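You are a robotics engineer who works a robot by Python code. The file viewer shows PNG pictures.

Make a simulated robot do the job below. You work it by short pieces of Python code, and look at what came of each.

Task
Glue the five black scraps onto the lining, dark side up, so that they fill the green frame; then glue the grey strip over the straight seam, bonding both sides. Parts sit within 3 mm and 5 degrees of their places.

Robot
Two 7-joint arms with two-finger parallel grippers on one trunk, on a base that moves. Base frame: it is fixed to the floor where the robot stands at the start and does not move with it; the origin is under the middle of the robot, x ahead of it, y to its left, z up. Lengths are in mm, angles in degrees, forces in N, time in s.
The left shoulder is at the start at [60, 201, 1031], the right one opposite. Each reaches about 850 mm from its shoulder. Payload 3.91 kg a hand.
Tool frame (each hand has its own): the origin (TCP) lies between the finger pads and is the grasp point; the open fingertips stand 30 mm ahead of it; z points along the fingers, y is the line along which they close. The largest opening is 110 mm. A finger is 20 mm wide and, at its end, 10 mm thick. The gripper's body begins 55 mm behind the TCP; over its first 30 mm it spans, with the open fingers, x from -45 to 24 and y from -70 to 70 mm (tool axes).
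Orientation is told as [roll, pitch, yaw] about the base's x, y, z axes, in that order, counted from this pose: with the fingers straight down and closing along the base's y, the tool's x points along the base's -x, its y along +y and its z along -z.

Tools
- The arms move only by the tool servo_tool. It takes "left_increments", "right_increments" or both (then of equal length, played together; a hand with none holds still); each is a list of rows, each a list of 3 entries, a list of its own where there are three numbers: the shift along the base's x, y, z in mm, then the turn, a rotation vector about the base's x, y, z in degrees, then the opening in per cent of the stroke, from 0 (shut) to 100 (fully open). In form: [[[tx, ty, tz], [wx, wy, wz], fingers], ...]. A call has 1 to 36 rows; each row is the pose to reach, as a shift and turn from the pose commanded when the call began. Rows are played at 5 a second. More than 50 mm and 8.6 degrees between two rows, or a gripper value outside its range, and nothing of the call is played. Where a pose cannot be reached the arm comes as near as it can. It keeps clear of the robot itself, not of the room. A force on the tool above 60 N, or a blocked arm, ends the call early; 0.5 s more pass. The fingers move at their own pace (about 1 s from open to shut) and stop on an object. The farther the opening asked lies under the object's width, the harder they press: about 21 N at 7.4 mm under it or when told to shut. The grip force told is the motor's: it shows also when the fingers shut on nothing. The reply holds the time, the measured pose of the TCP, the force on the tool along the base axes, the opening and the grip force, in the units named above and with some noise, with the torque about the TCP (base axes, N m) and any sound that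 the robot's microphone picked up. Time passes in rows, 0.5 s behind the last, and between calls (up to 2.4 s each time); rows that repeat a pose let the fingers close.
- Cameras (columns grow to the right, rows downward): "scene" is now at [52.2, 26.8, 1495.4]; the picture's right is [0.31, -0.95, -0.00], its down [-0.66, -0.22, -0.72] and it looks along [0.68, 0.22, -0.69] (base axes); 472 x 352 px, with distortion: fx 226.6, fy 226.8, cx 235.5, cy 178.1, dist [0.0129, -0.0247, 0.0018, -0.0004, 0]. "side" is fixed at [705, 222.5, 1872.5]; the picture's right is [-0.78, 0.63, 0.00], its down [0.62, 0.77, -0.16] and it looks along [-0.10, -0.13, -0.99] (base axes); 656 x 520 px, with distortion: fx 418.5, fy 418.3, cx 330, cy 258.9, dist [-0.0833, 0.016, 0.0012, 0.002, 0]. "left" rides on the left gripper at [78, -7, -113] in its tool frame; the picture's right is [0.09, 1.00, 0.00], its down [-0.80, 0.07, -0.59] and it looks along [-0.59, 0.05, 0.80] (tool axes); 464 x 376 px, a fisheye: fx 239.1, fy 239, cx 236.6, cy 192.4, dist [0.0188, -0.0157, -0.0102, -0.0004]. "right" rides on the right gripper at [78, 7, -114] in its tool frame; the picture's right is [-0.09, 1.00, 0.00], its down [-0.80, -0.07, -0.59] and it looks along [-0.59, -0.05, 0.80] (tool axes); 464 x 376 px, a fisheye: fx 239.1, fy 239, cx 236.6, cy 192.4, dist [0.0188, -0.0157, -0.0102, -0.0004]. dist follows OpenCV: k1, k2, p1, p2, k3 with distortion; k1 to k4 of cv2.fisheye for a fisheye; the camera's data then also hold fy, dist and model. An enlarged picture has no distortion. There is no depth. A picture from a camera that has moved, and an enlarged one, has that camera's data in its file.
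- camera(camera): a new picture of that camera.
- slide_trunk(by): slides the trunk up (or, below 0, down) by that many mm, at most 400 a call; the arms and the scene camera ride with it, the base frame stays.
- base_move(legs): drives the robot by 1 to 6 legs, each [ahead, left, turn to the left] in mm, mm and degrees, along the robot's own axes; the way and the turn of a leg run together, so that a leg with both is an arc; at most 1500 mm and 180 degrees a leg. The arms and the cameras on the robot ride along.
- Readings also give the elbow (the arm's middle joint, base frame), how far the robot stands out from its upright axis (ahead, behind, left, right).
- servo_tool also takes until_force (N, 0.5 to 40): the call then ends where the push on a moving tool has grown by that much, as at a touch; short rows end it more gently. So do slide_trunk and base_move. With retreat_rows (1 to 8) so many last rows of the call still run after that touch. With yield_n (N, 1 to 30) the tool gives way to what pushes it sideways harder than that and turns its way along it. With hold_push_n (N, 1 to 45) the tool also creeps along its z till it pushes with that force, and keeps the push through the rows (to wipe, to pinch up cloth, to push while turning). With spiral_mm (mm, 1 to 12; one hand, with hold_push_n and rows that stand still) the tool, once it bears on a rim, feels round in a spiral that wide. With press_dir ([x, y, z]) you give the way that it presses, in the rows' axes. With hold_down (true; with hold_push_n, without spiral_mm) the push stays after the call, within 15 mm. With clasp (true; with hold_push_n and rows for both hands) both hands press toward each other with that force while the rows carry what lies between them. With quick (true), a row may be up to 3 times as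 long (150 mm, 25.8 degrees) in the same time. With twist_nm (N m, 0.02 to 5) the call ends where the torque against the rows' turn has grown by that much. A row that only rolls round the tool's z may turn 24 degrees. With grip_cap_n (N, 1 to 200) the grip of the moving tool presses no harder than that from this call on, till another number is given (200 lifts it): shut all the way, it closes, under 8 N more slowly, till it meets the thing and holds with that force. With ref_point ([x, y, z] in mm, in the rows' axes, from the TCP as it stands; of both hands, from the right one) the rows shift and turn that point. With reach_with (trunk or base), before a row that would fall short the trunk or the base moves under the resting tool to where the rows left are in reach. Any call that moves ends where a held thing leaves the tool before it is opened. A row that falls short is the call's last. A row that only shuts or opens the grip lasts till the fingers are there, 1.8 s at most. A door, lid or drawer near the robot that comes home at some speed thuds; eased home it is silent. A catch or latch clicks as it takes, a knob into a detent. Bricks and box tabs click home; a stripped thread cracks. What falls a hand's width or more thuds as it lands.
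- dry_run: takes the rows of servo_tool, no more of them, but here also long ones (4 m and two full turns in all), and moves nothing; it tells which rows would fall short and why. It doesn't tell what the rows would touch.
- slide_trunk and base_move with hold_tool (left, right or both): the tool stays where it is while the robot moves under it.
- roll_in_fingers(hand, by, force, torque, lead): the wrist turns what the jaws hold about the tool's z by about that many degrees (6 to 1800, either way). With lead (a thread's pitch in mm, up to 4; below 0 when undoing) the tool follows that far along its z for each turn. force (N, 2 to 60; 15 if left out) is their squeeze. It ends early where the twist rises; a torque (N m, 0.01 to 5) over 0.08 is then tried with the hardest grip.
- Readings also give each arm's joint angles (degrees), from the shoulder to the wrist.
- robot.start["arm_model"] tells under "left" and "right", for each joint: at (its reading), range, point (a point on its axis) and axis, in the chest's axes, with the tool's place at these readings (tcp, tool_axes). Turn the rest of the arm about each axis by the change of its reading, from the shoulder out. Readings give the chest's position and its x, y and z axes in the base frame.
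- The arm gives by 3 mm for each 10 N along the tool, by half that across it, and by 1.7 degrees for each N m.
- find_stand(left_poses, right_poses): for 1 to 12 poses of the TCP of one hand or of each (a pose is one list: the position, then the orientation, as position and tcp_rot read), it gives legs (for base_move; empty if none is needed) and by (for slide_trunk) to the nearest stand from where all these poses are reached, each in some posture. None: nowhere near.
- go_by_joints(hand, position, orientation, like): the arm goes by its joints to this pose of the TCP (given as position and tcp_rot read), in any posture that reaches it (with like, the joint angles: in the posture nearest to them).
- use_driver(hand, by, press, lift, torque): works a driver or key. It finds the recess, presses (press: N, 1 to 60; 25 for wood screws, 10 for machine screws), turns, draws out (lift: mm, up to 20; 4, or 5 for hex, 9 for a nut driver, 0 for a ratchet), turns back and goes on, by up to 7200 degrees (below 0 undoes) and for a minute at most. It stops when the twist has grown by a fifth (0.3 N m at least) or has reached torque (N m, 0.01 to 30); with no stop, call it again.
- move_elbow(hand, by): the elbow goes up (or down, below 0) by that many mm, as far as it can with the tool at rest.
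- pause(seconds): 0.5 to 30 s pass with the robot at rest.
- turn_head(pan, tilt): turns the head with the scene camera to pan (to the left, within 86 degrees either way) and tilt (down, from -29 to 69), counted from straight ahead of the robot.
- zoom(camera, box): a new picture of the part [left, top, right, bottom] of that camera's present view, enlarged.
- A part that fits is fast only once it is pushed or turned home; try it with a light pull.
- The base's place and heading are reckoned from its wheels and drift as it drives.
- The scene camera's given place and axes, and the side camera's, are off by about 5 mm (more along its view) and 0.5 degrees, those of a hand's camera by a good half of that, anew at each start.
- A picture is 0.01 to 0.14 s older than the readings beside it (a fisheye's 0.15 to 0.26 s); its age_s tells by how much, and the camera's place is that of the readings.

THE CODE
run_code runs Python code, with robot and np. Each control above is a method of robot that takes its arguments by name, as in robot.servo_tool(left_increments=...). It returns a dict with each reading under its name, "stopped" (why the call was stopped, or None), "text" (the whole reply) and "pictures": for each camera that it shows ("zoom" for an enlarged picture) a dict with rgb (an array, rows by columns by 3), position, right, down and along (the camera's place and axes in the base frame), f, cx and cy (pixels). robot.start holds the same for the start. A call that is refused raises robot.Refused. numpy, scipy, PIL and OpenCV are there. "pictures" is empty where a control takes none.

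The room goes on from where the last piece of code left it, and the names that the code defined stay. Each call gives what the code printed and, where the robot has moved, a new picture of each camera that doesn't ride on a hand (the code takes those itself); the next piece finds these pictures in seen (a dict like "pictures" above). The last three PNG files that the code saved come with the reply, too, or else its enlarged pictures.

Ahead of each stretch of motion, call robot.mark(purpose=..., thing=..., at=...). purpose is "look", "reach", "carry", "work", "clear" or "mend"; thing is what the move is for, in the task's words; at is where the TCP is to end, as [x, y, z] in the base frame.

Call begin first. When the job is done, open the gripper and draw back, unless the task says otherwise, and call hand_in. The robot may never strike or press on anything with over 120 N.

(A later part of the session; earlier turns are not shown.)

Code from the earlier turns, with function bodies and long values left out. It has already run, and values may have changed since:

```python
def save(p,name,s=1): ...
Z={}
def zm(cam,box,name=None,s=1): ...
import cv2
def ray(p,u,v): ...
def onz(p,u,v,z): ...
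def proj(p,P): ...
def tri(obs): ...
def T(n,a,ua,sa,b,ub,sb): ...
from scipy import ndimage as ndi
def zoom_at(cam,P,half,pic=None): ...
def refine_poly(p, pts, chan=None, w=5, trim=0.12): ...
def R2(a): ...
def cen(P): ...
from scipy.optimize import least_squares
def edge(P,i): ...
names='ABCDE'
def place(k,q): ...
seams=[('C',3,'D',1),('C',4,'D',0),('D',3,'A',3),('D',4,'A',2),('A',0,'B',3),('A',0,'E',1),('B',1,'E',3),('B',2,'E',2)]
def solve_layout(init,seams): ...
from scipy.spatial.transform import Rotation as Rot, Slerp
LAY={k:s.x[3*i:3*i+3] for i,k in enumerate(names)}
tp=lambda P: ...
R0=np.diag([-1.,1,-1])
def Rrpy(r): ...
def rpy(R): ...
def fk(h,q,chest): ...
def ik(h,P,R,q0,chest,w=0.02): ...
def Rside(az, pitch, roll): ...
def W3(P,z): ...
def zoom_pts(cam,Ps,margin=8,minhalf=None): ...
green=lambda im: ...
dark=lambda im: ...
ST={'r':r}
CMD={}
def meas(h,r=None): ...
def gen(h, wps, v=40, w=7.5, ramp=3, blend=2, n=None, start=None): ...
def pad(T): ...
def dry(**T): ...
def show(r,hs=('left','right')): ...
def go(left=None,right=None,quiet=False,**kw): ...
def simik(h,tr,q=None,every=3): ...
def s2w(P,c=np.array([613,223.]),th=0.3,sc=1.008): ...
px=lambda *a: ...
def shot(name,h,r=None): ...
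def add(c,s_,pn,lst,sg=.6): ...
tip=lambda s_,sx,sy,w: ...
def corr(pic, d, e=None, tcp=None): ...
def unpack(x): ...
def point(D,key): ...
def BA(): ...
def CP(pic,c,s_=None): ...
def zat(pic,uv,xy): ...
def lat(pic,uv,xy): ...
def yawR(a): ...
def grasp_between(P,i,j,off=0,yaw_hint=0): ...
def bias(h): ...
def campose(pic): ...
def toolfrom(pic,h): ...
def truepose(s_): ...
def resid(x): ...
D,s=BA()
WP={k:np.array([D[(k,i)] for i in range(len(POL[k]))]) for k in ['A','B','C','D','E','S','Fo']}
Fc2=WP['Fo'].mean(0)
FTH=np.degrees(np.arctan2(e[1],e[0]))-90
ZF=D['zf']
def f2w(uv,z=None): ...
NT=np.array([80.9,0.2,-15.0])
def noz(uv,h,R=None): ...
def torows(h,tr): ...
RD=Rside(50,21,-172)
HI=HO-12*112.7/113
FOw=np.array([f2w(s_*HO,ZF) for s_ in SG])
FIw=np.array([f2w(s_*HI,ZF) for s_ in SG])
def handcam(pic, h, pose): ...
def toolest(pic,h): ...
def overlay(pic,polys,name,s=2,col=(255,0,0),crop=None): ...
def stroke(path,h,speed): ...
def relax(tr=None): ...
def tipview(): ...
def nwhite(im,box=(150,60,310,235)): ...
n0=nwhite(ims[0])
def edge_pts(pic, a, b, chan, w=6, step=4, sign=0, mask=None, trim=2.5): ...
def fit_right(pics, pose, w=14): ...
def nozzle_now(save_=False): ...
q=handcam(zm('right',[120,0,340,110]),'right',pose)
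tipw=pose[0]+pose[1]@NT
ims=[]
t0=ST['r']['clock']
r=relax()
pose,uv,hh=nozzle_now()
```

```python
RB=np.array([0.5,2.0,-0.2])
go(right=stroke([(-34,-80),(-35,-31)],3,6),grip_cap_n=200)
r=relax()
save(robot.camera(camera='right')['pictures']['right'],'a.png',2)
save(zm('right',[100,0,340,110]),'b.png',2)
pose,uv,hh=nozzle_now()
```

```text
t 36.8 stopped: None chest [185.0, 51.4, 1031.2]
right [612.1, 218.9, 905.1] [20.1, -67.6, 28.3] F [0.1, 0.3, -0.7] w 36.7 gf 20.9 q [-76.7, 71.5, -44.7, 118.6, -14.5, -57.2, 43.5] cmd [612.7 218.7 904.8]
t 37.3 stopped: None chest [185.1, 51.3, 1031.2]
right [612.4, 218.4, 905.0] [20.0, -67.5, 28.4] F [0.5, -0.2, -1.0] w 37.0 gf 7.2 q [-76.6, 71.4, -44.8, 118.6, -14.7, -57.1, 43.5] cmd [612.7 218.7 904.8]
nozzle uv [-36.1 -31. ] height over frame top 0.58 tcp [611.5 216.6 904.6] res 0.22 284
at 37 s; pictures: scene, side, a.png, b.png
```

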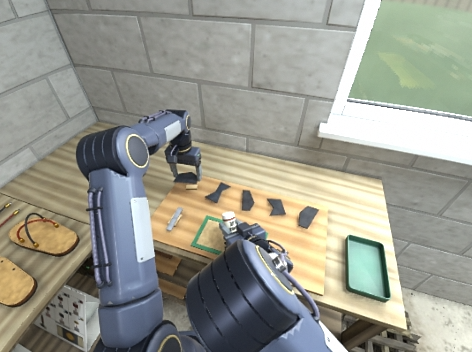

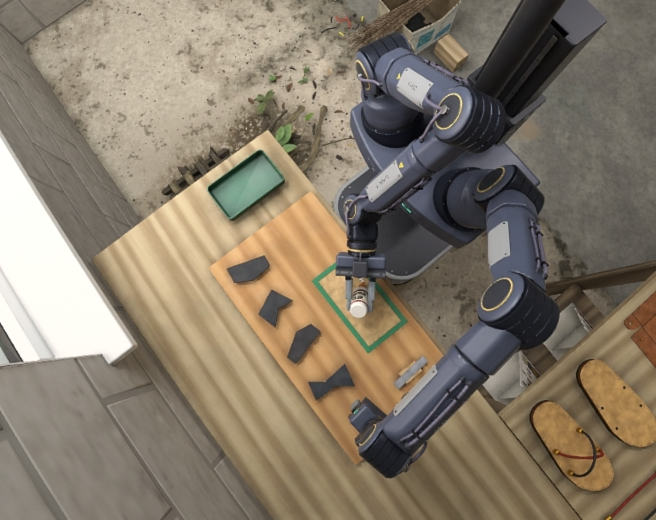

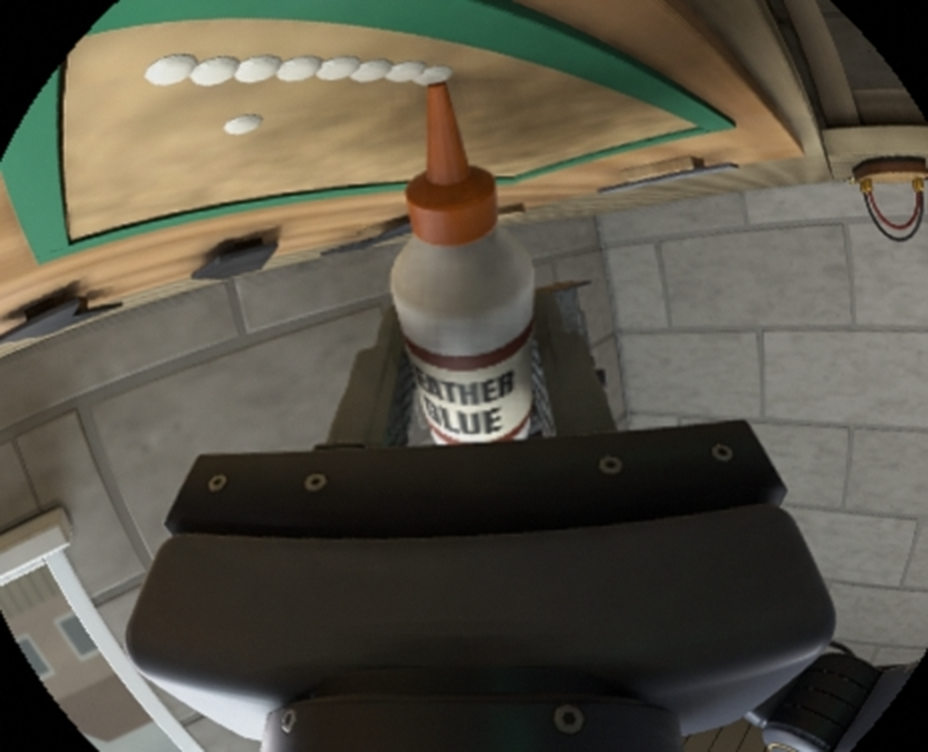

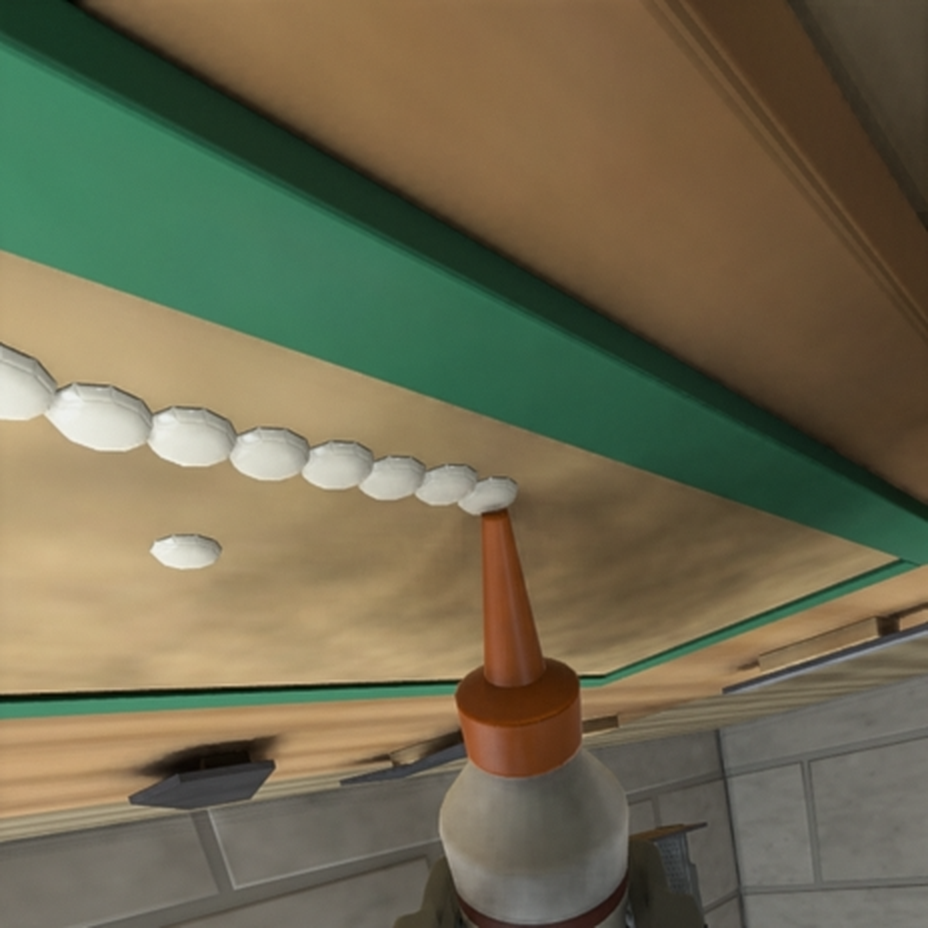

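```python
TH=2.85
LOC={k:WP[k]-cen(WP[k]) for k in 'ABCDES'}
def solve_layout2():
    def res(x):
        Q={k:place(k,x[3*i:3*i+3]) for i,k in enumerate(names)};g=x[15];m=g-0.1;r=[]
        for a,i,b,j in seams:
            p0,p1,n=edge(Q[a],i);q0,q1,_=edge(Q[b],j);r+=[(q0-p0)@n-g,(q1-p0)@n-g]
        for k,i in [('C',0),('C',1),('C',2),('D',2),('D',5),('A',1),('A',4),('B',0),('B',4),('E',0),('E',4)]:
            p0,p1,n=edge(Q[k],i);ax=np.argmax(np.abs(n));s=np.sign(n[ax]);r+=[HI[ax]-m-s*p0[ax],HI[ax]-m-s*p1[ax]]
        return np.array(r)
    return least_squares(res,np.r_[np.concatenate([LAY[k] for k in names]),1.2])
s=solve_layout2();LAY={k:s.x[3*i:3*i+3] for i,k in enumerate(names)};print(LAY,s.x[15],np.round(s.fun,1))
lum=lambda im:np.log(im[...,0]*.6+im[...,1]*.4+15)
TOOL0=(np.zeros(3),np.eye(3))
def piece3(k,T):
    p,R=T;P=np.c_[LOC[k],np.zeros(len(LOC[k]))];return P@R.T+p,(P-[0,0,TH])@R.T+p
def sil_edges(k,T,campos):
    top,bot=piece3(k,T);n=len(top);out=[]
    for i in range(n):
        a,b,nn=edge(LOC[k],i);n3=T[1]@np.r_[nn,0];vis=(campos-top[i])@n3>0
        out.append((i,vis))
    return out
def occluded(X,cam,wd):
    # tool frame: is X hidden by (or backed by) a finger, or hidden by the body
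    d=X-cam;t=np.linspace(.3,1.04,60)[:,None];P=cam+t*d
    f=(np.abs(P[:,0])<11.5)&(np.abs(P[:,1])>wd/2-1.2)&(np.abs(P[:,1])<wd/2+16)&(P[:,2]<31)&(P[:,2]>-60)
    b=(P[:,0]<27)&(np.abs(P[:,1])<80)&(P[:,2]<-52)
    return f.any() or b.any()
def fit_piece(pics,k,T0,wd,h='left',ws=(12,5,3),prior=(4,4,3,3,3,4),verbose=True,chan=lum,cams=None):
    # pose of a scrap's top face in the tool frame (or in the frame of the given cams)
    x=np.zeros(6);mk=lambda x:(T0[0]+x[:3],Rot.from_rotvec(x[3:],degrees=True).as_matrix()@T0[1])
    Q=cams or [handcam(p,h,TOOL0) for p in pics]
    for ww in ws:
        T=mk(x);top,bot=piece3(k,T);M=[]
        for q in Q:
            E=[];cuv=proj(q,T[0])[0]
            for i,vis in sil_edges(k,T,q['position']):
                P=bot if vis else top;a,b=P[i],P[(i+1)%len(P)]
                n3=T[1]@np.r_[edge(LOC[k],i)[2],0];mid=(a+b)/2;ou=proj(q,mid+n3)[0]-proj(q,mid)[0];dd=proj(q,b)[0]-proj(q,a)[0]
                sg=np.sign(ou@np.array([-dd[1],dd[0]]))
                e=edge_pts(q,a,b,chan,w=ww,sign=sg,mask=(None if wd is None else lambda X:not occluded(X,q['position'],wd)))
                E+=[(T[1].T@(m[0]-T[0]),m[1],m[2]) for m in e if m[3]>.06]
            if E: M.append((q,)+tuple(np.array(v) for v in zip(*E)))
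        def f(x):
            T=mk(x);return np.concatenate([((proj(q,X@T[1].T+T[0])-uv)*n).sum(1)/.5 for q,X,uv,n in M]+[2*x/np.array(prior)])
        s=least_squares(f,x,loss='cauchy',f_scale=1);x=s.x
    if verbose: print('fit',k,'dx',np.round(x,2).tolist(),'res px',round(np.median(np.abs(s.fun))*.5,2),len(s.fun))
    return mk(x)
def inv(T): return -T[1].T@T[0],T[1].T
def mul(A,B): return A[0]+A[1]@B[0],A[1]@B[1]
def Rz(a): return Rot.from_euler('z',a,degrees=True).as_matrix()
def home(k): return np.r_[cen(WP[k]),D['zp']],np.eye(3)
T0=mul(inv((np.array([789.2,444.0,869.6]),yawR(14.2))),home('E'))
for nm in ('l3','l4','l5'):
    T=fit_piece([Z[nm]],'E',T0,82.1 if nm!='l3' else 98.9);print(nm,np.round(T[0],2).tolist(),np.round(Rot.from_matrix(T[1]@T0[1].T).as_rotvec(degrees=True),2).tolist())
INH=T
overlay(handcam(Z['l5'],'left',TOOL0),list(piece3('E',T)),'a.png',2.5)
```

```text
{'A': array([2.4, 1.2, 8.8]), 'B': array([ 25.3, -63.7,  65.7]), 'C': array([ -1.6,  80.6, -14.2]), 'D': array([   2.8,   42.7, -165.2]), 'E': array([-24.4, -57.7, -19.2])} 1.5072041192089662 [-0.3 -0.1  0.1 -0.4 -0.2 -0.1 -0.  -0.3 -0.2 -0.  -0.1 -0.2 -0.   0.1 -0.1 -0.2  0.4  0.3 -0.2 -0.3  0.3  0.4  0.2  0.2  0.2  0.2  0.4  0.2  0.3  0.3 -0.1
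  0.  -0.1 -0.  -0.1 -0.1 -0.3 -0.2]
fit E dx [-0.17, 1.34, 1.39, 1.12, -0.24, 0.02] res px 0.04 188
l3 [4.78, 2.38, 28.5] [1.12, -0.24, 0.02]
fit E dx [-0.23, 0.07, -0.67, 0.78, -0.25, 0.25] res px 0.01 157
l4 [4.73, 1.11, 26.45] [0.78, -0.25, 0.25]
fit E dx [-0.43, 0.05, -0.27, 1.01, -0.33, 0.31] res px 0.01 159
l5 [4.52, 1.09, 26.85] [1.01, -0.33, 0.31]
at 37 s; pictures: a.png
```

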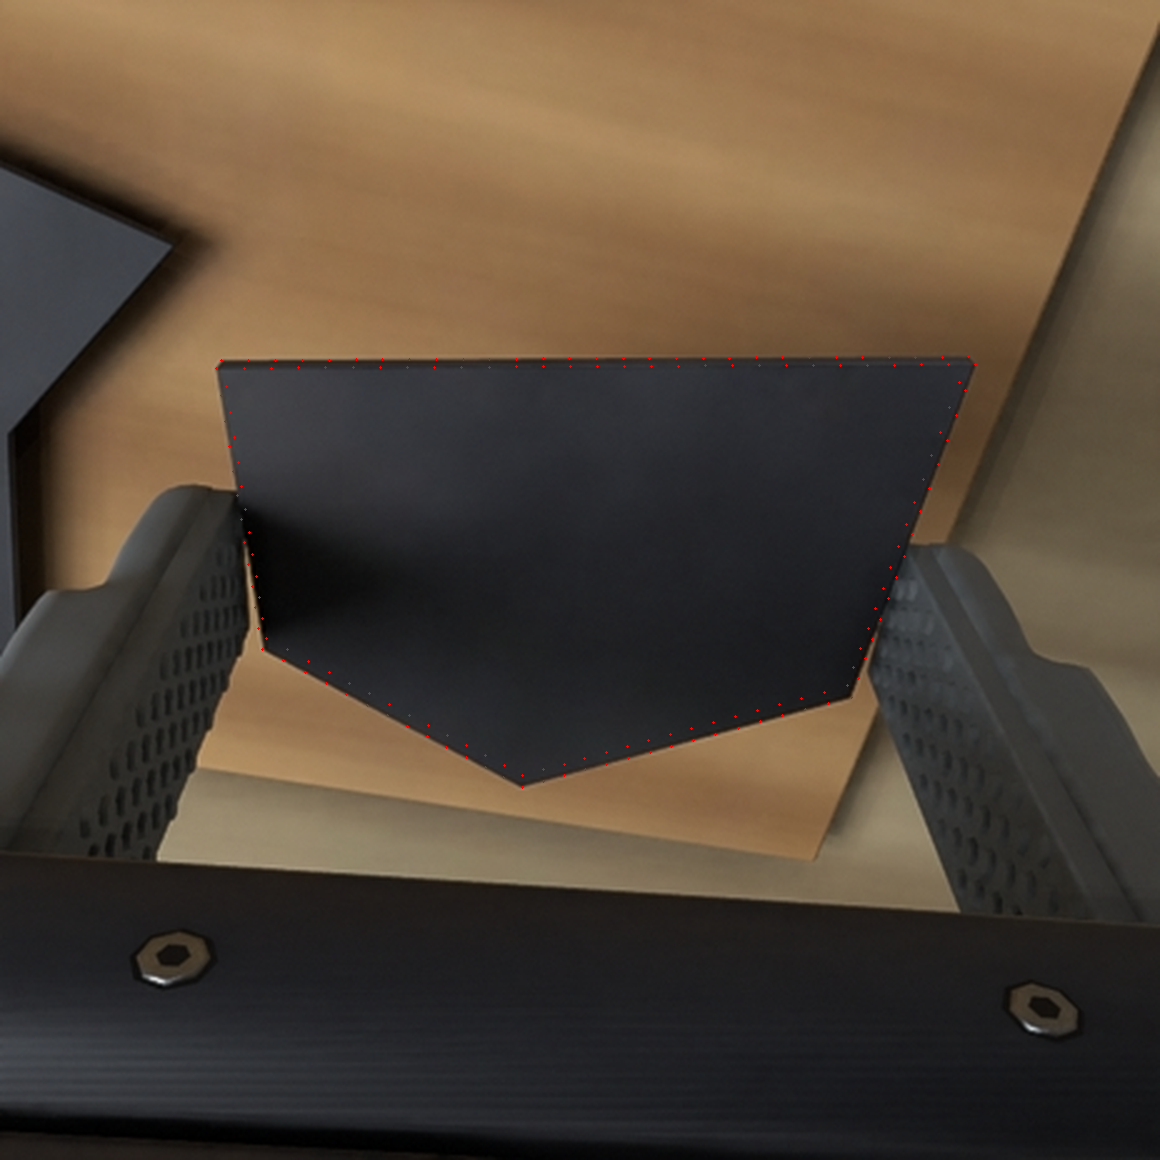

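```python
def target(k,lay=None):
    q=LAY[k] if lay is None else lay
    return f2w(q[:2],0),Rz(q[2]+FTH)
def place_pose(k,INH,tipz,lay=None):
    p,R=target(k,lay);Rt=R@INH[1].T;yaw=np.degrees(np.arctan2(-Rt[1,0],-Rt[0,0]));Rt=yawR(yaw)
    P=p-Rt@INH[0];P[2]=tipz+30;return P,yaw
LB=np.array([0.5,1.8,-0.5])
P,yw=place_pose('E',INH,ZF+7);print(P,yw)
WAIT=np.array([612,-45,950.])
robot.mark(purpose='work',thing='glue on the lining for the first scrap',at=noz((-11,-53),3).tolist())
go(right=stroke([(-35,-31),(-16,-35),(-11,-52)],3,6),grip_cap_n=200)
pr=CMD['right'][0]
trR=gen('right',[(pr+[0,-3,18],RD,0),(pr+[-5,-50,45],RD,0),(WAIT,RD,0)],v=[12,35,42],ramp=2)
trL=[tuple(CMD['left'])]*2+gen('left',[(P+[15,70,55]+LB,yawR(yw),0),(P+[0,0,22]+LB,yawR(yw),0),(P+LB,yawR(yw),0)],v=[38,25,9])
print(len(trR),len(trL));dry(left=trL,right=trR)
robot.mark(purpose='carry',thing='first black scrap to its place in the frame; glue bottle out of the way',at=P.tolist())
r=go(left=trL,right=trR,grip_cap_n=7);print(r['right_elbow'],r['left_elbow'])
save(robot.camera(camera='left')['pictures']['left'],'a.png',2)
save(robot.camera(camera='right')['pictures']['right'],'b.png',2)
```

```text
[590.6 162.9 871.8] -5.584749035839672
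t 39.1 stopped: None chest [185.2, 51.2, 1031.1]
right [636.7, 195.7, 903.9] [20.0, -67.4, 28.4] F [0.3, 0.2, -0.8] w 37.0 gf 20.2 q [-71.8, 71.2, -46.8, 117.6, -20.0, -59.5, 44.7] cmd [636.4 197.4 904.8]
10 18
18 rows: every row is in reach
t 43.6 stopped: None chest [185.8, 50.9, 1030.0]
left [588.7, 161.8, 871.9] [0.1, -0.2, -5.3] F [0.2, 0.3, 0.2] w 82.1 gf 5.8 q [-18.6, 34.5, -2.8, 113.4, -27.7, 41.0, 33.3] cmd [591.1 164.7 871.3]
right [609.3, -48.4, 948.8] [19.8, -67.8, 28.6] F [-0.4, -1.3, -0.4] w 37.4 gf 7.4 q [-46.0, 53.4, -69.9, 135.9, -61.0, -87.8, 34.9] cmd [612. -45. 950.]
[433.0, -35.8, 1288.7] [425.5, 294.1, 1313.3]
at 44 s; pictures: scene, side, a.png, b.png
```

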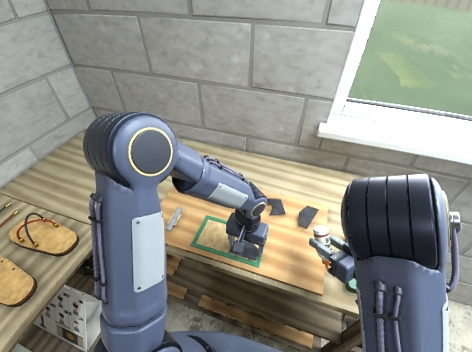

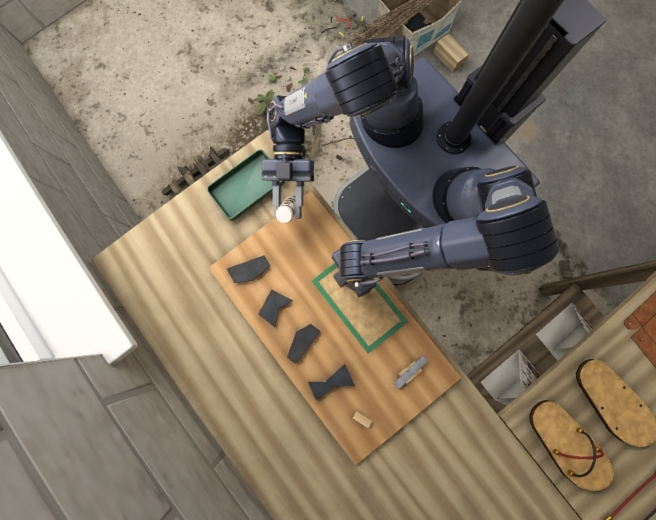

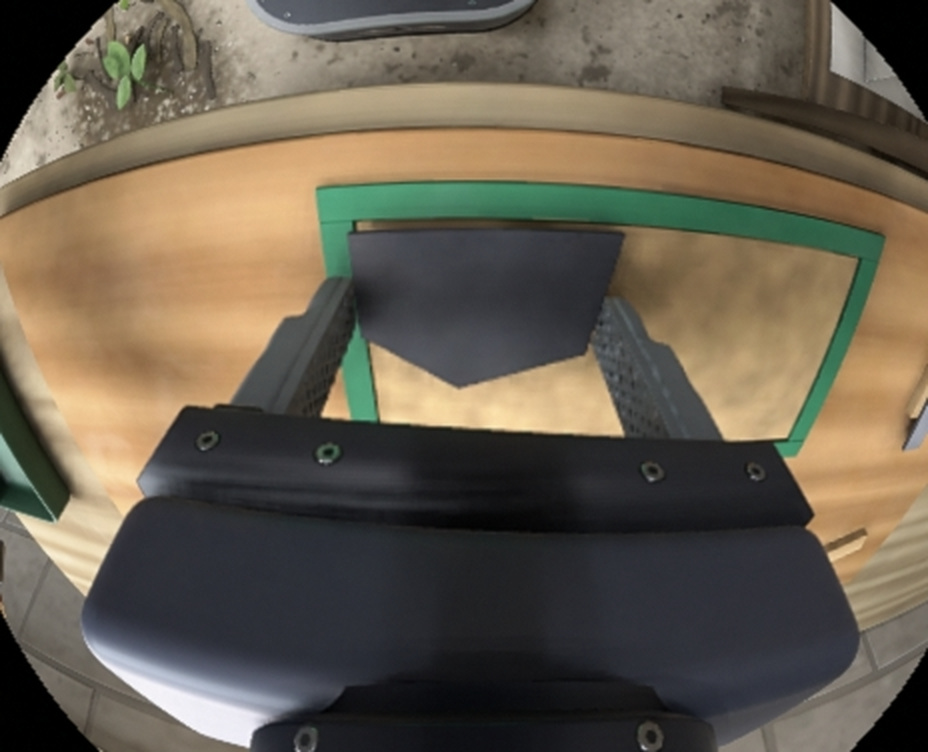

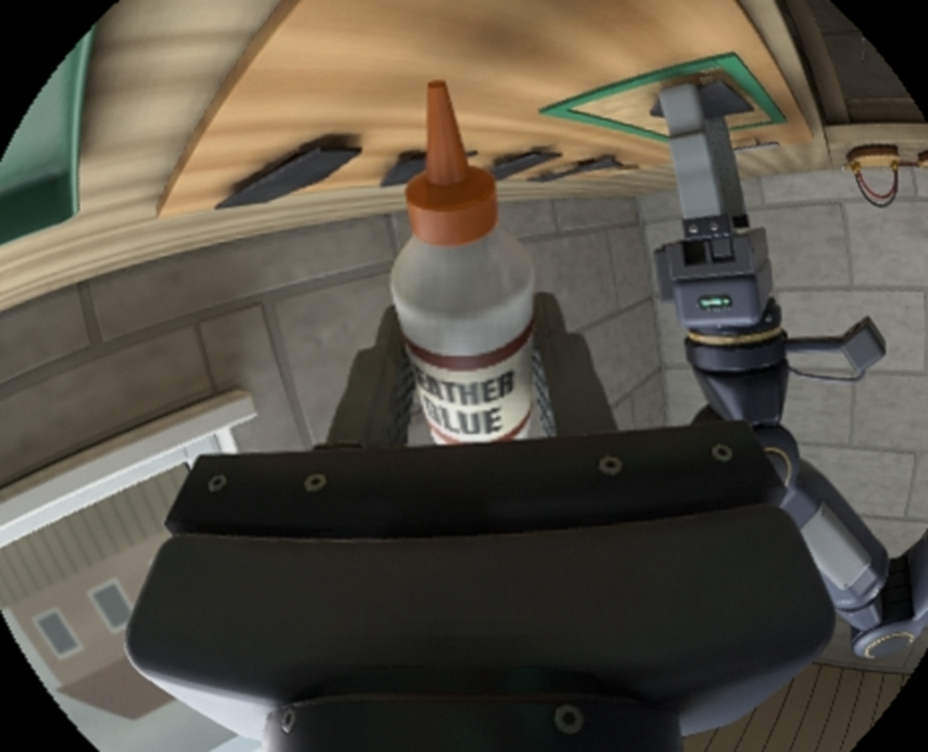

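```python
def frame_sil(cam):
    E=[]
    for P,inner in ((FIw,True),(FOw,False)):
        for i in range(4):
            a,b=P[i],P[(i+1)%4];n=np.r_[((a+b)/2)[:2]-Fc2,0];n/=np.linalg.norm(n)
            if inner: n=-n
            if (cam-a)@n<3: E.append((a,b,n))
    return E
def hidden_by(X,cam,k,T,m=1.0):
    Ti=inv(T);x=Ti[0]+Ti[1]@X;c=Ti[0]+Ti[1]@cam
    for z in (0,-TH):
        t=(z-c[2])/(x[2]-c[2]);p=(c+t*(x-c))[:2]
        if cv2.pointPolygonTest(LOC[k].astype(np.float32),(float(p[0]),float(p[1])),True)>-m: return True
    return False
PLACED={}
def fit_left(pics,pose,wd,held=None,ws=(12,5,3),rp=.15):
    p0,R0_=pose;x=np.zeros(6);mk=lambda x:(p0+x[:3],Rot.from_rotvec(x[3:],degrees=True).as_matrix()@R0_)
    for ww in ws:
        M=[];T=mk(x);Ti=inv(T)
        for pic in pics:
            q=handcam(pic,'left',T);ct=Ti[0]+Ti[1]@q['position']
            def mask(X):
                Xt=Ti[0]+Ti[1]@X
                if occluded(Xt,ct,wd): return False
                if held and hidden_by(Xt,ct,*held): return False
                return not any(hidden_by(X,q['position'],k,Tk,.6) for k,Tk in PLACED.items())
            e=[]
            for a,b,n3 in frame_sil(q['position']):
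                mid=(a+b)/2;ou=proj(q,mid+n3)[0]-proj(q,mid)[0];dd=proj(q,mid+(b-a)*.01)[0]-proj(q,mid)[0];sg=-np.sign(ou@np.array([-dd[1],dd[0]]))
                e+=[m for m in edge_pts(q,a,b,green,w=ww,step=6,sign=sg,mask=mask) if m[3]>.015]
            if e: M.append((pic,np.array([m[0] for m in e]),np.array([m[1] for m in e]),np.array([m[2] for m in e])))
        f=lambda x:np.concatenate([((proj(handcam(pic,'left',mk(x)),X)-uv)*n).sum(1)/.5 for pic,X,uv,n in M]+[2*x/[1.5,1.5,1,rp,rp,.4]])
        s=least_squares(f,x,loss='cauchy',f_scale=1);x=s.x
    print('frame fit dx',np.round(x,2).tolist(),'res',round(np.percentile(np.abs(s.fun),70)*.5,2),len(s.fun))
    return mk(x)
def to_lay(T):
    return np.r_[(T[0][:2]-Fc2)@R2(FTH),(np.degrees(np.arctan2(T[1][1,0],T[1][0,0]))-FTH)]
def clearances(k,q):
    P=place(k,q);out={'u-':HI[0]+P[:,0].min(),'u+':HI[0]-P[:,0].max(),'v-':HI[1]+P[:,1].min(),'v+':HI[1]-P[:,1].max()}
    out={a:round(float(b),2) for a,b in out.items() if b<5}
    for a,i,b,j in seams:
        for (k1,i1,k2,i2) in ((a,i,b,j),(b,j,a,i)):
            if k1==k and k2 in PLACED:
                Q=place(k2,to_lay(PLACED[k2]));p0,p1,n=edge(Q,i2);q0,q1,_=edge(P,i1)
                if np.linalg.norm(q1-q0)>np.linalg.norm(p1-p0)+10: (q0,q1,n2),(p0,p1)=edge(P,i1),(p0,p1);g=[(p0-q0)@n2,(p1-q0)@n2]
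                else: g=[(q0-p0)@n,(q1-p0)@n]
                out[k2+str(i2)]=np.round(g,2).tolist()
    return out
def look(k,INH,wd,extra=(),sv=True,tilt=.5):
    pics=[zm('left',[140,80,340,230])]+[zm('left',b) for b in extra]
    Tp=fit_piece(pics[:1],k,INH,wd,ws=(5,3),prior=(2,2,2,tilt,tilt,2))
    pose=fit_left(pics,toolest(pics[0],'left'),wd,(k,Tp))
    Tw=mul(pose,Tp);q=to_lay(Tw);err=q-LAY[k];err[2]=(err[2]+180)%360-180
    print('in hand',np.round(Tp[0],2).tolist(),'tcp',np.round(pose[0],2).tolist(),'rpy',np.round(rpy(pose[1]),2).tolist(),'tips over frame',round(pose[0][2]-30-ZF,2),'piece bottom over frame',round(Tw[0][2]-TH-ZF,2),'tilt',np.round(np.degrees(Tw[1][:2,2]),2).tolist())
    print('error u,v,deg',np.round(err,2).tolist(),clearances(k,q))
    if sv: overlay(handcam(pics[0],'left',pose),[FOw,FIw,piece3(k,Tw)[0]]+[piece3(a,b)[0] for a,b in PLACED.items()],'a.png',2.5)
    return pose,Tp,err
# level version of the in-hand pose
def level(T):
    a=np.degrees(np.arctan2(T[1][1,0],-T[1][0,0]));return T[0],R0@Rz(a)
INH=level(INH)
pose,Tp,err=look('E',INH,82.1,extra=([300,85,455,240],))
save(zm('right',[300,10,400,85]),'b.png',2)
```

```text
fit E dx [0.15, -0.13, -0.3, 0.76, -0.11, -0.09] res px 0.02 143
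frame fit dx [0.46, 0.02, 0.45, 0.02, 0.08, 0.01] res 0.26 172
in hand [4.68, 0.96, 26.54] tcp [589.43, 162.35, 872.79] rpy [0.21, -0.27, -5.3] tips over frame 8.02 piece bottom over frame 8.61 tilt [-0.33, 0.59]
error u,v,deg [-1.18, -0.65, 0.38] {'u-': -0.2, 'v-': 0.37}
at 44 s; pictures: a.png, b.png
```

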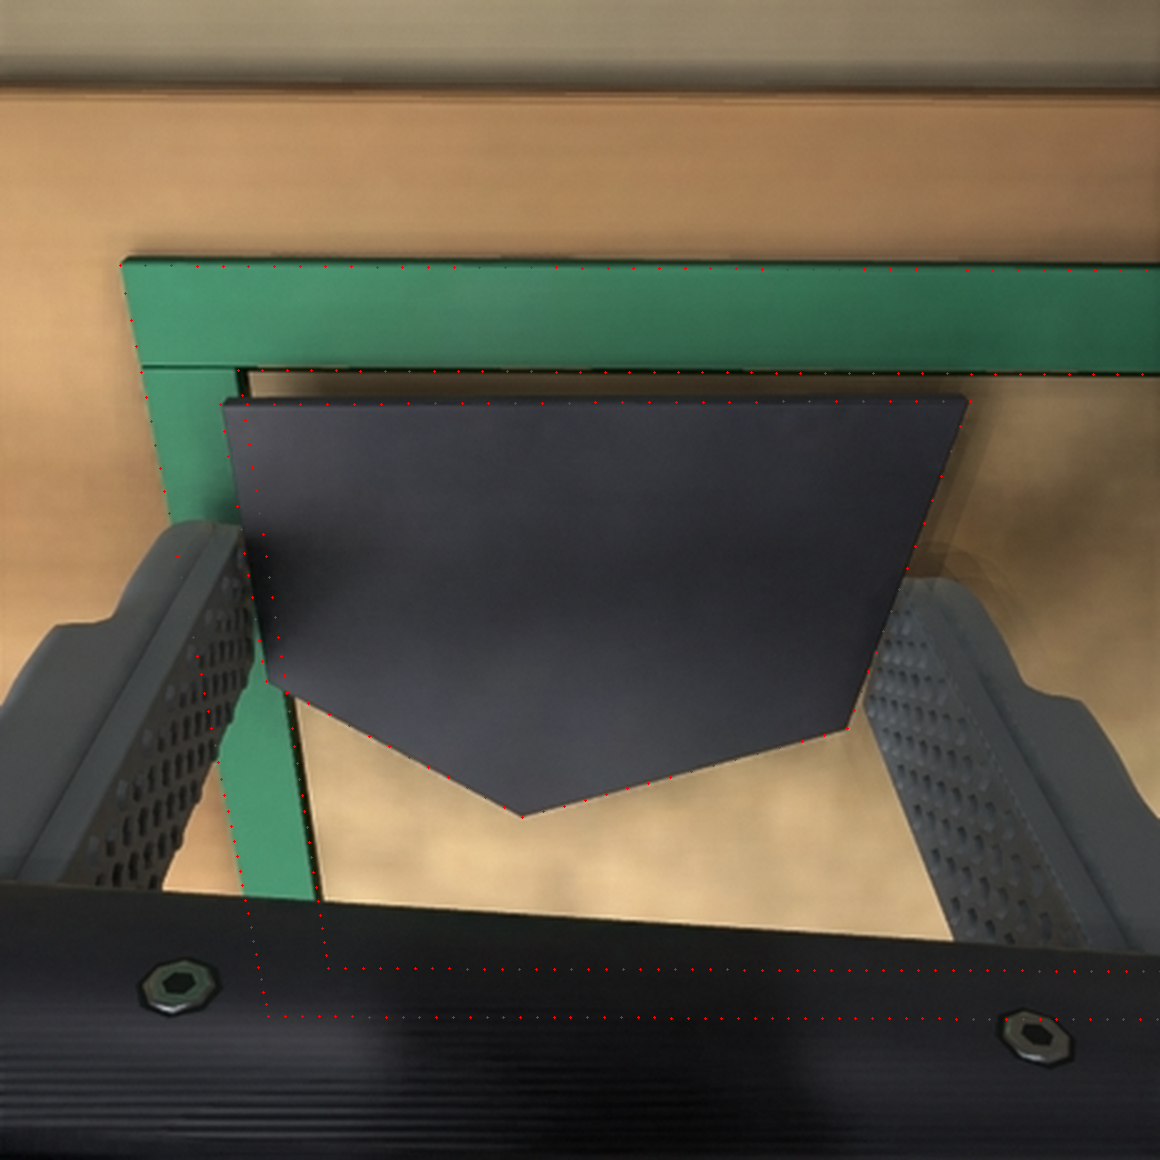

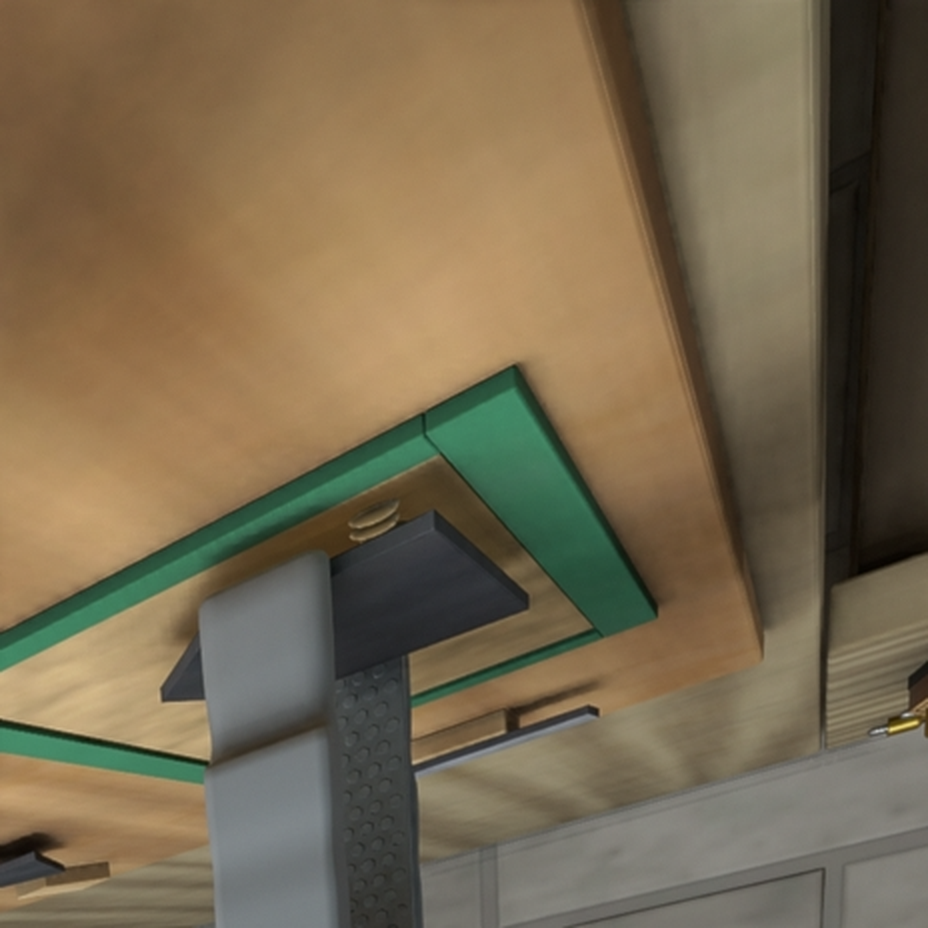

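```python
def yaw_of(R): return np.degrees(np.arctan2(-R[1,0],-R[0,0]))
def nudge(err,dz,n=3,g=0,**kw):
    p,R,_=CMD['left'];d=np.r_[-(np.array(err[:2])@R2(FTH).T),dz];tr=[]
    for i in range(1,n+1):
        a=min(1,1.5*i/n);tr.append((p+np.r_[d[:2]*a,dz*np.sin(np.pi/2*i/n)],Rz(-err[2]*a)@R,g))
    return go(left=tr,**kw)
robot.mark(purpose='carry',thing='first black scrap into the frame',at=[590.6,163,865.4])
r=nudge(err,-7.3)
pose,Tp,err=look('E',INH,82.1,extra=([300,85,455,240],))
save(zm('right',[300,10,400,85]),'b.png',2)
```

```text
t 44.4 stopped: None chest [185.8, 50.9, 1030.1]
left [590.5, 164.2, 863.8] [0.0, -0.2, -5.8] F [-1.8, 0.8, 3.0] w 82.1 gf 5.6 q [-18.0, 35.5, -3.0, 113.3, -28.1, 40.0, 32.6] cmd [592.3 165.4 864. ]
fit E dx [0.04, 0.02, -0.03, 1.02, -0.4, 0.03] res px 0.03 157
frame fit dx [0.31, 0.62, 2.82, 0.01, 0.02, 0.01] res 0.25 176
in hand [4.56, 1.11, 26.81] tcp [590.89, 165.1, 867.48] rpy [0.12, -0.21, -5.82] tips over frame 2.71 piece bottom over frame 3.03 tilt [-0.52, 0.96]
error u,v,deg [0.35, 2.26, -0.25] {'u-': 1.45, 'v-': 3.34}
at 44 s; pictures: scene, side, a.png, b.png
```

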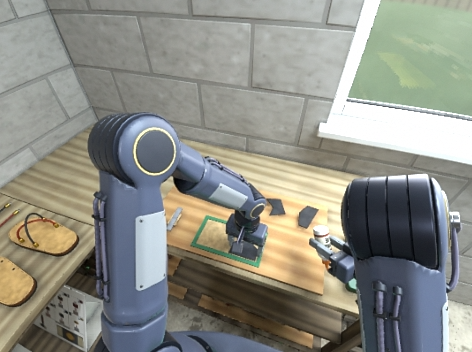

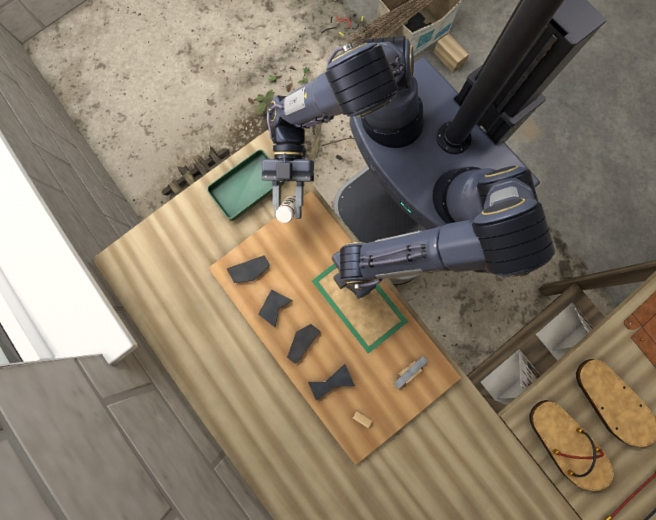

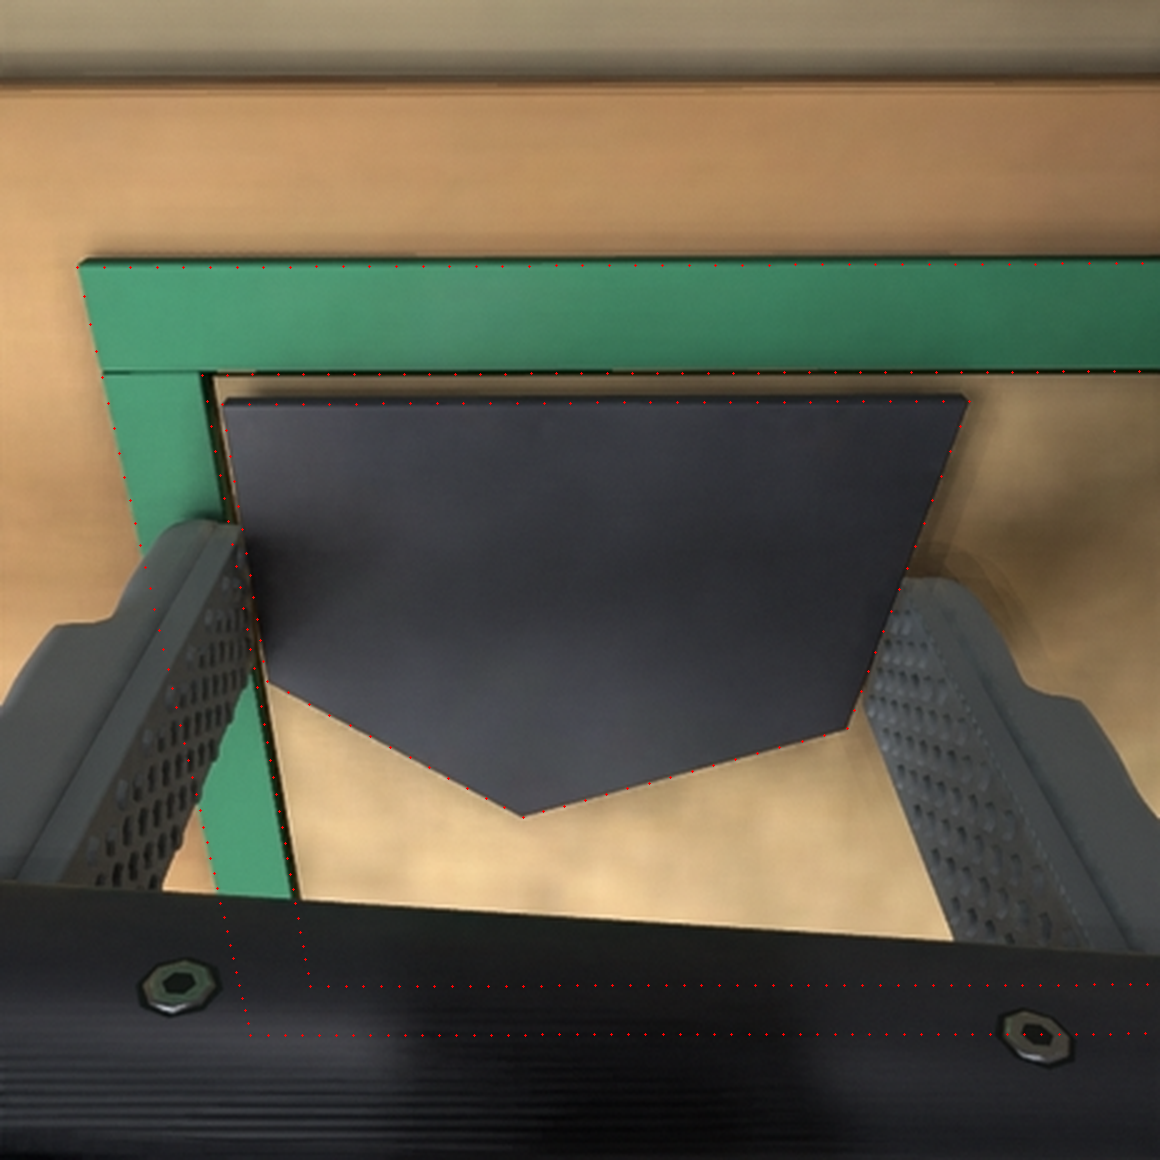

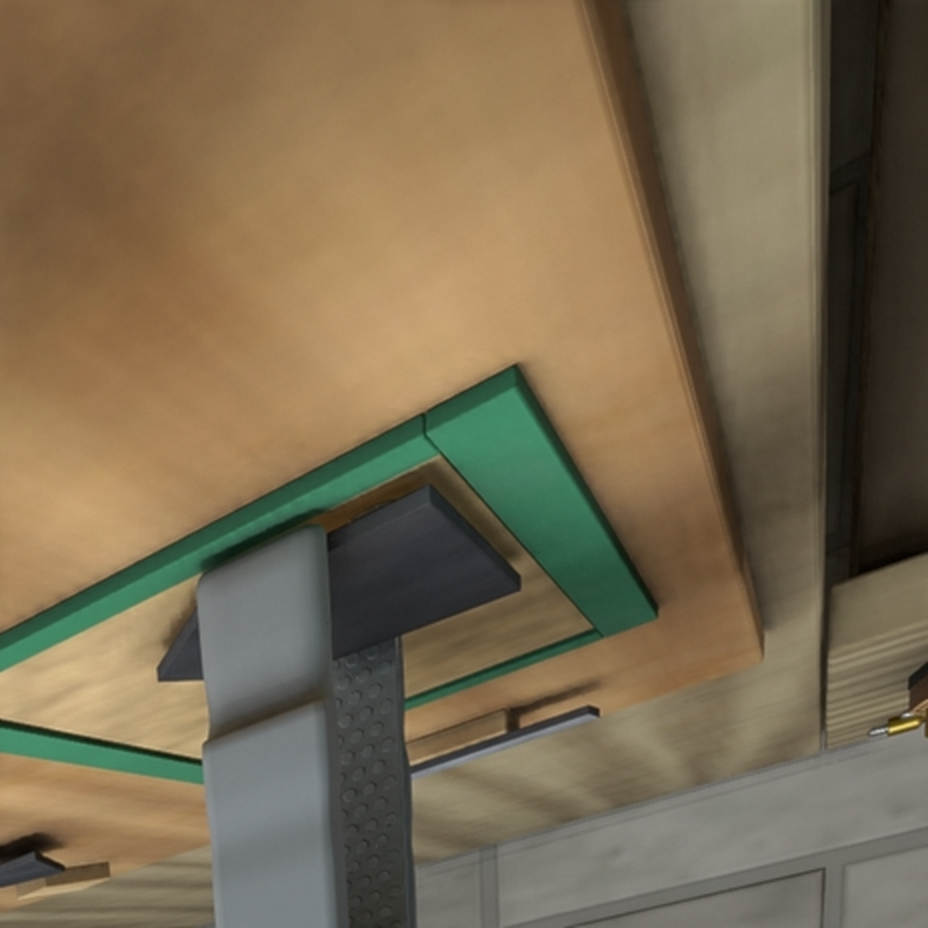

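```python
pose,Tp,err=look('E',INH,82.1,extra=([300,85,455,240],))
z=zm('right',[300,10,400,85]);save(z,'b.png',2);print(robot.camera(camera='left')['text'],z['age_s'])
```

```text
fit E dx [0.04, 0.02, -0.03, 1.03, -0.4, 0.04] res px 0.03 157
frame fit dx [0.31, 0.62, 2.83, 0.01, 0.02, 0.01] res 0.26 176
in hand [4.56, 1.11, 26.82] tcp [590.89, 165.1, 867.48] rpy [0.12, -0.21, -5.82] tips over frame 2.71 piece bottom over frame 3.03 tilt [-0.51, 0.97]
error u,v,deg [0.35, 2.26, -0.26] {'u-': 1.44, 'v-': 3.34}
taken 0.223
at 44 s; pictures: a.png, b.png
```

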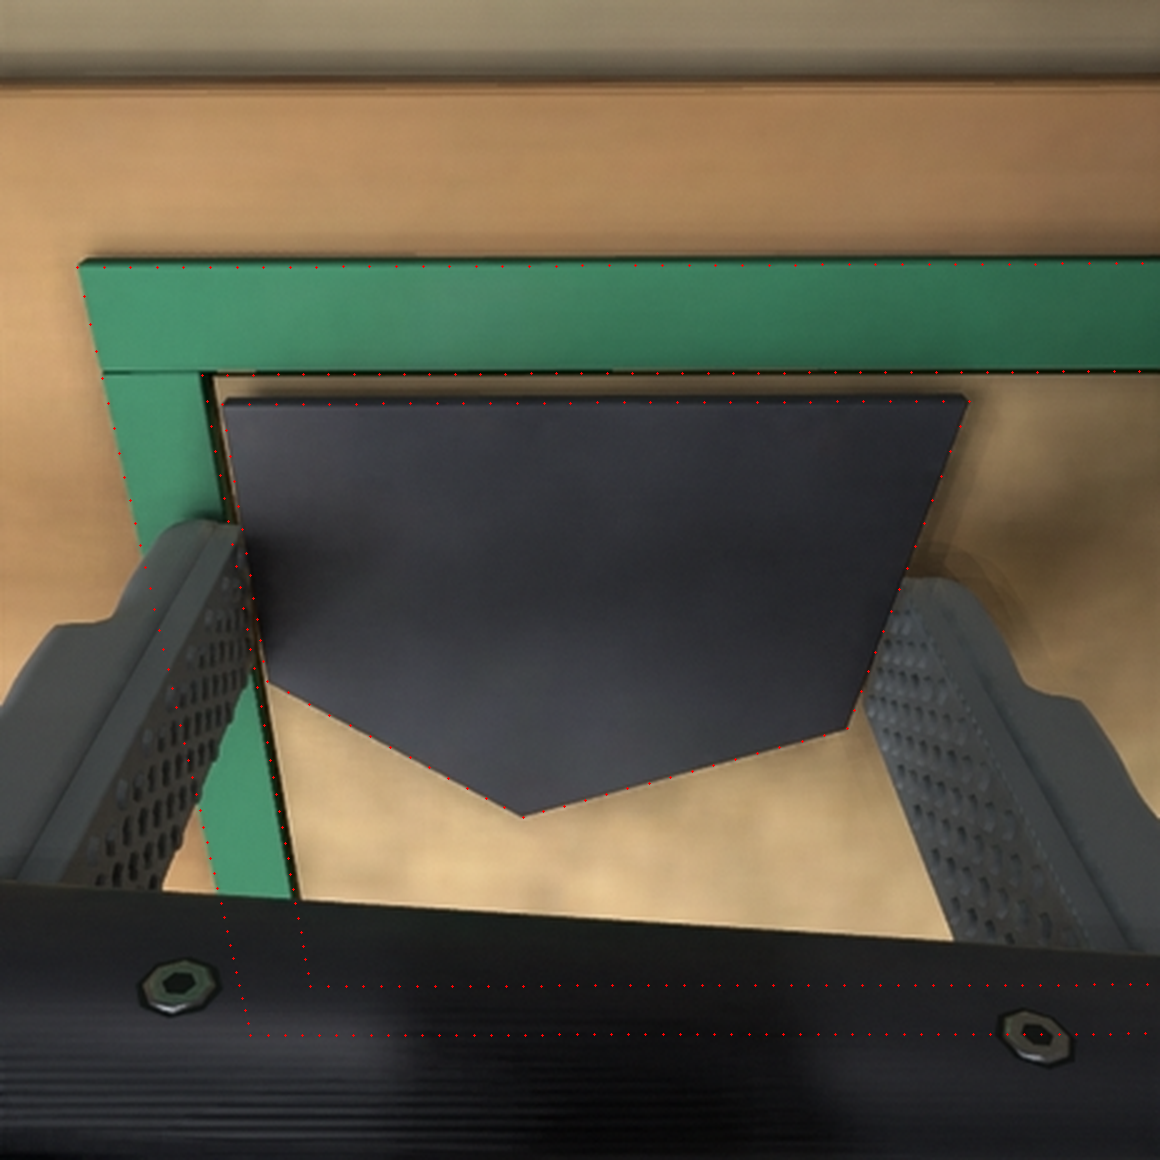

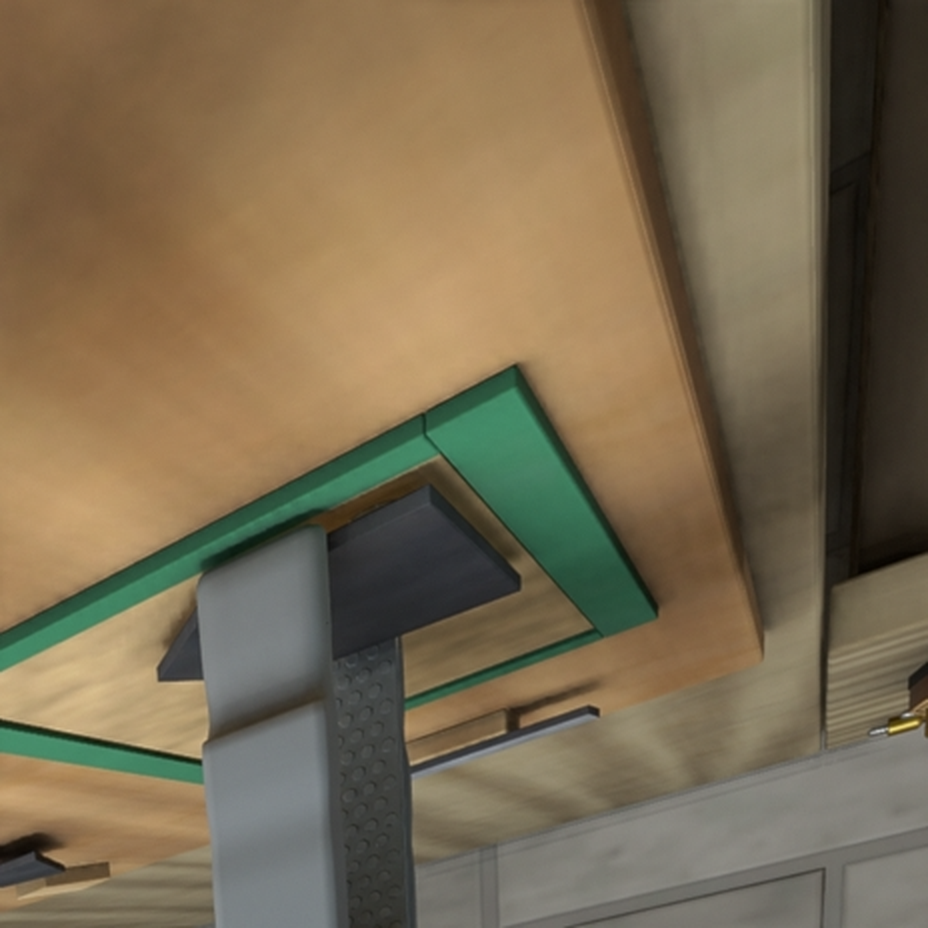

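```python
def settle(s=0.5):
    r=robot.pause(seconds=s);ST['r']=r;show(r,['left']);return r
settle()
pose,Tp,err=look('E',INH,82.1,extra=([300,85,455,240],))
z=zm('right',[300,10,400,85]);save(z,'b.png',2)
```

```text
t 44.9 stopped: None chest [185.7, 50.9, 1030.1]
left [590.6, 164.3, 863.7] [-0.1, -0.2, -5.9] F [0.0, -0.5, 2.9] w 82.1 gf 5.7 q [-17.8, 35.5, -2.9, 113.3, -27.9, 39.9, 32.4] cmd [592.3 165.4 864. ]
fit E dx [0.04, -0.07, -0.09, 0.85, -0.25, 0.0] res px 0.01 156
frame fit dx [0.38, 0.51, 1.45, 0.01, 0.01, 0.04] res 0.26 178
in hand [4.56, 1.02, 26.75] tcp [591.0, 164.98, 865.96] rpy [-0.06, -0.17, -5.79] tips over frame 1.19 piece bottom over frame 1.58 tilt [-0.33, 0.95]
error u,v,deg [0.42, 1.97, -0.2] {'u-': 1.57, 'v-': 3.06}
at 45 s; pictures: scene, side, a.png, b.png
```

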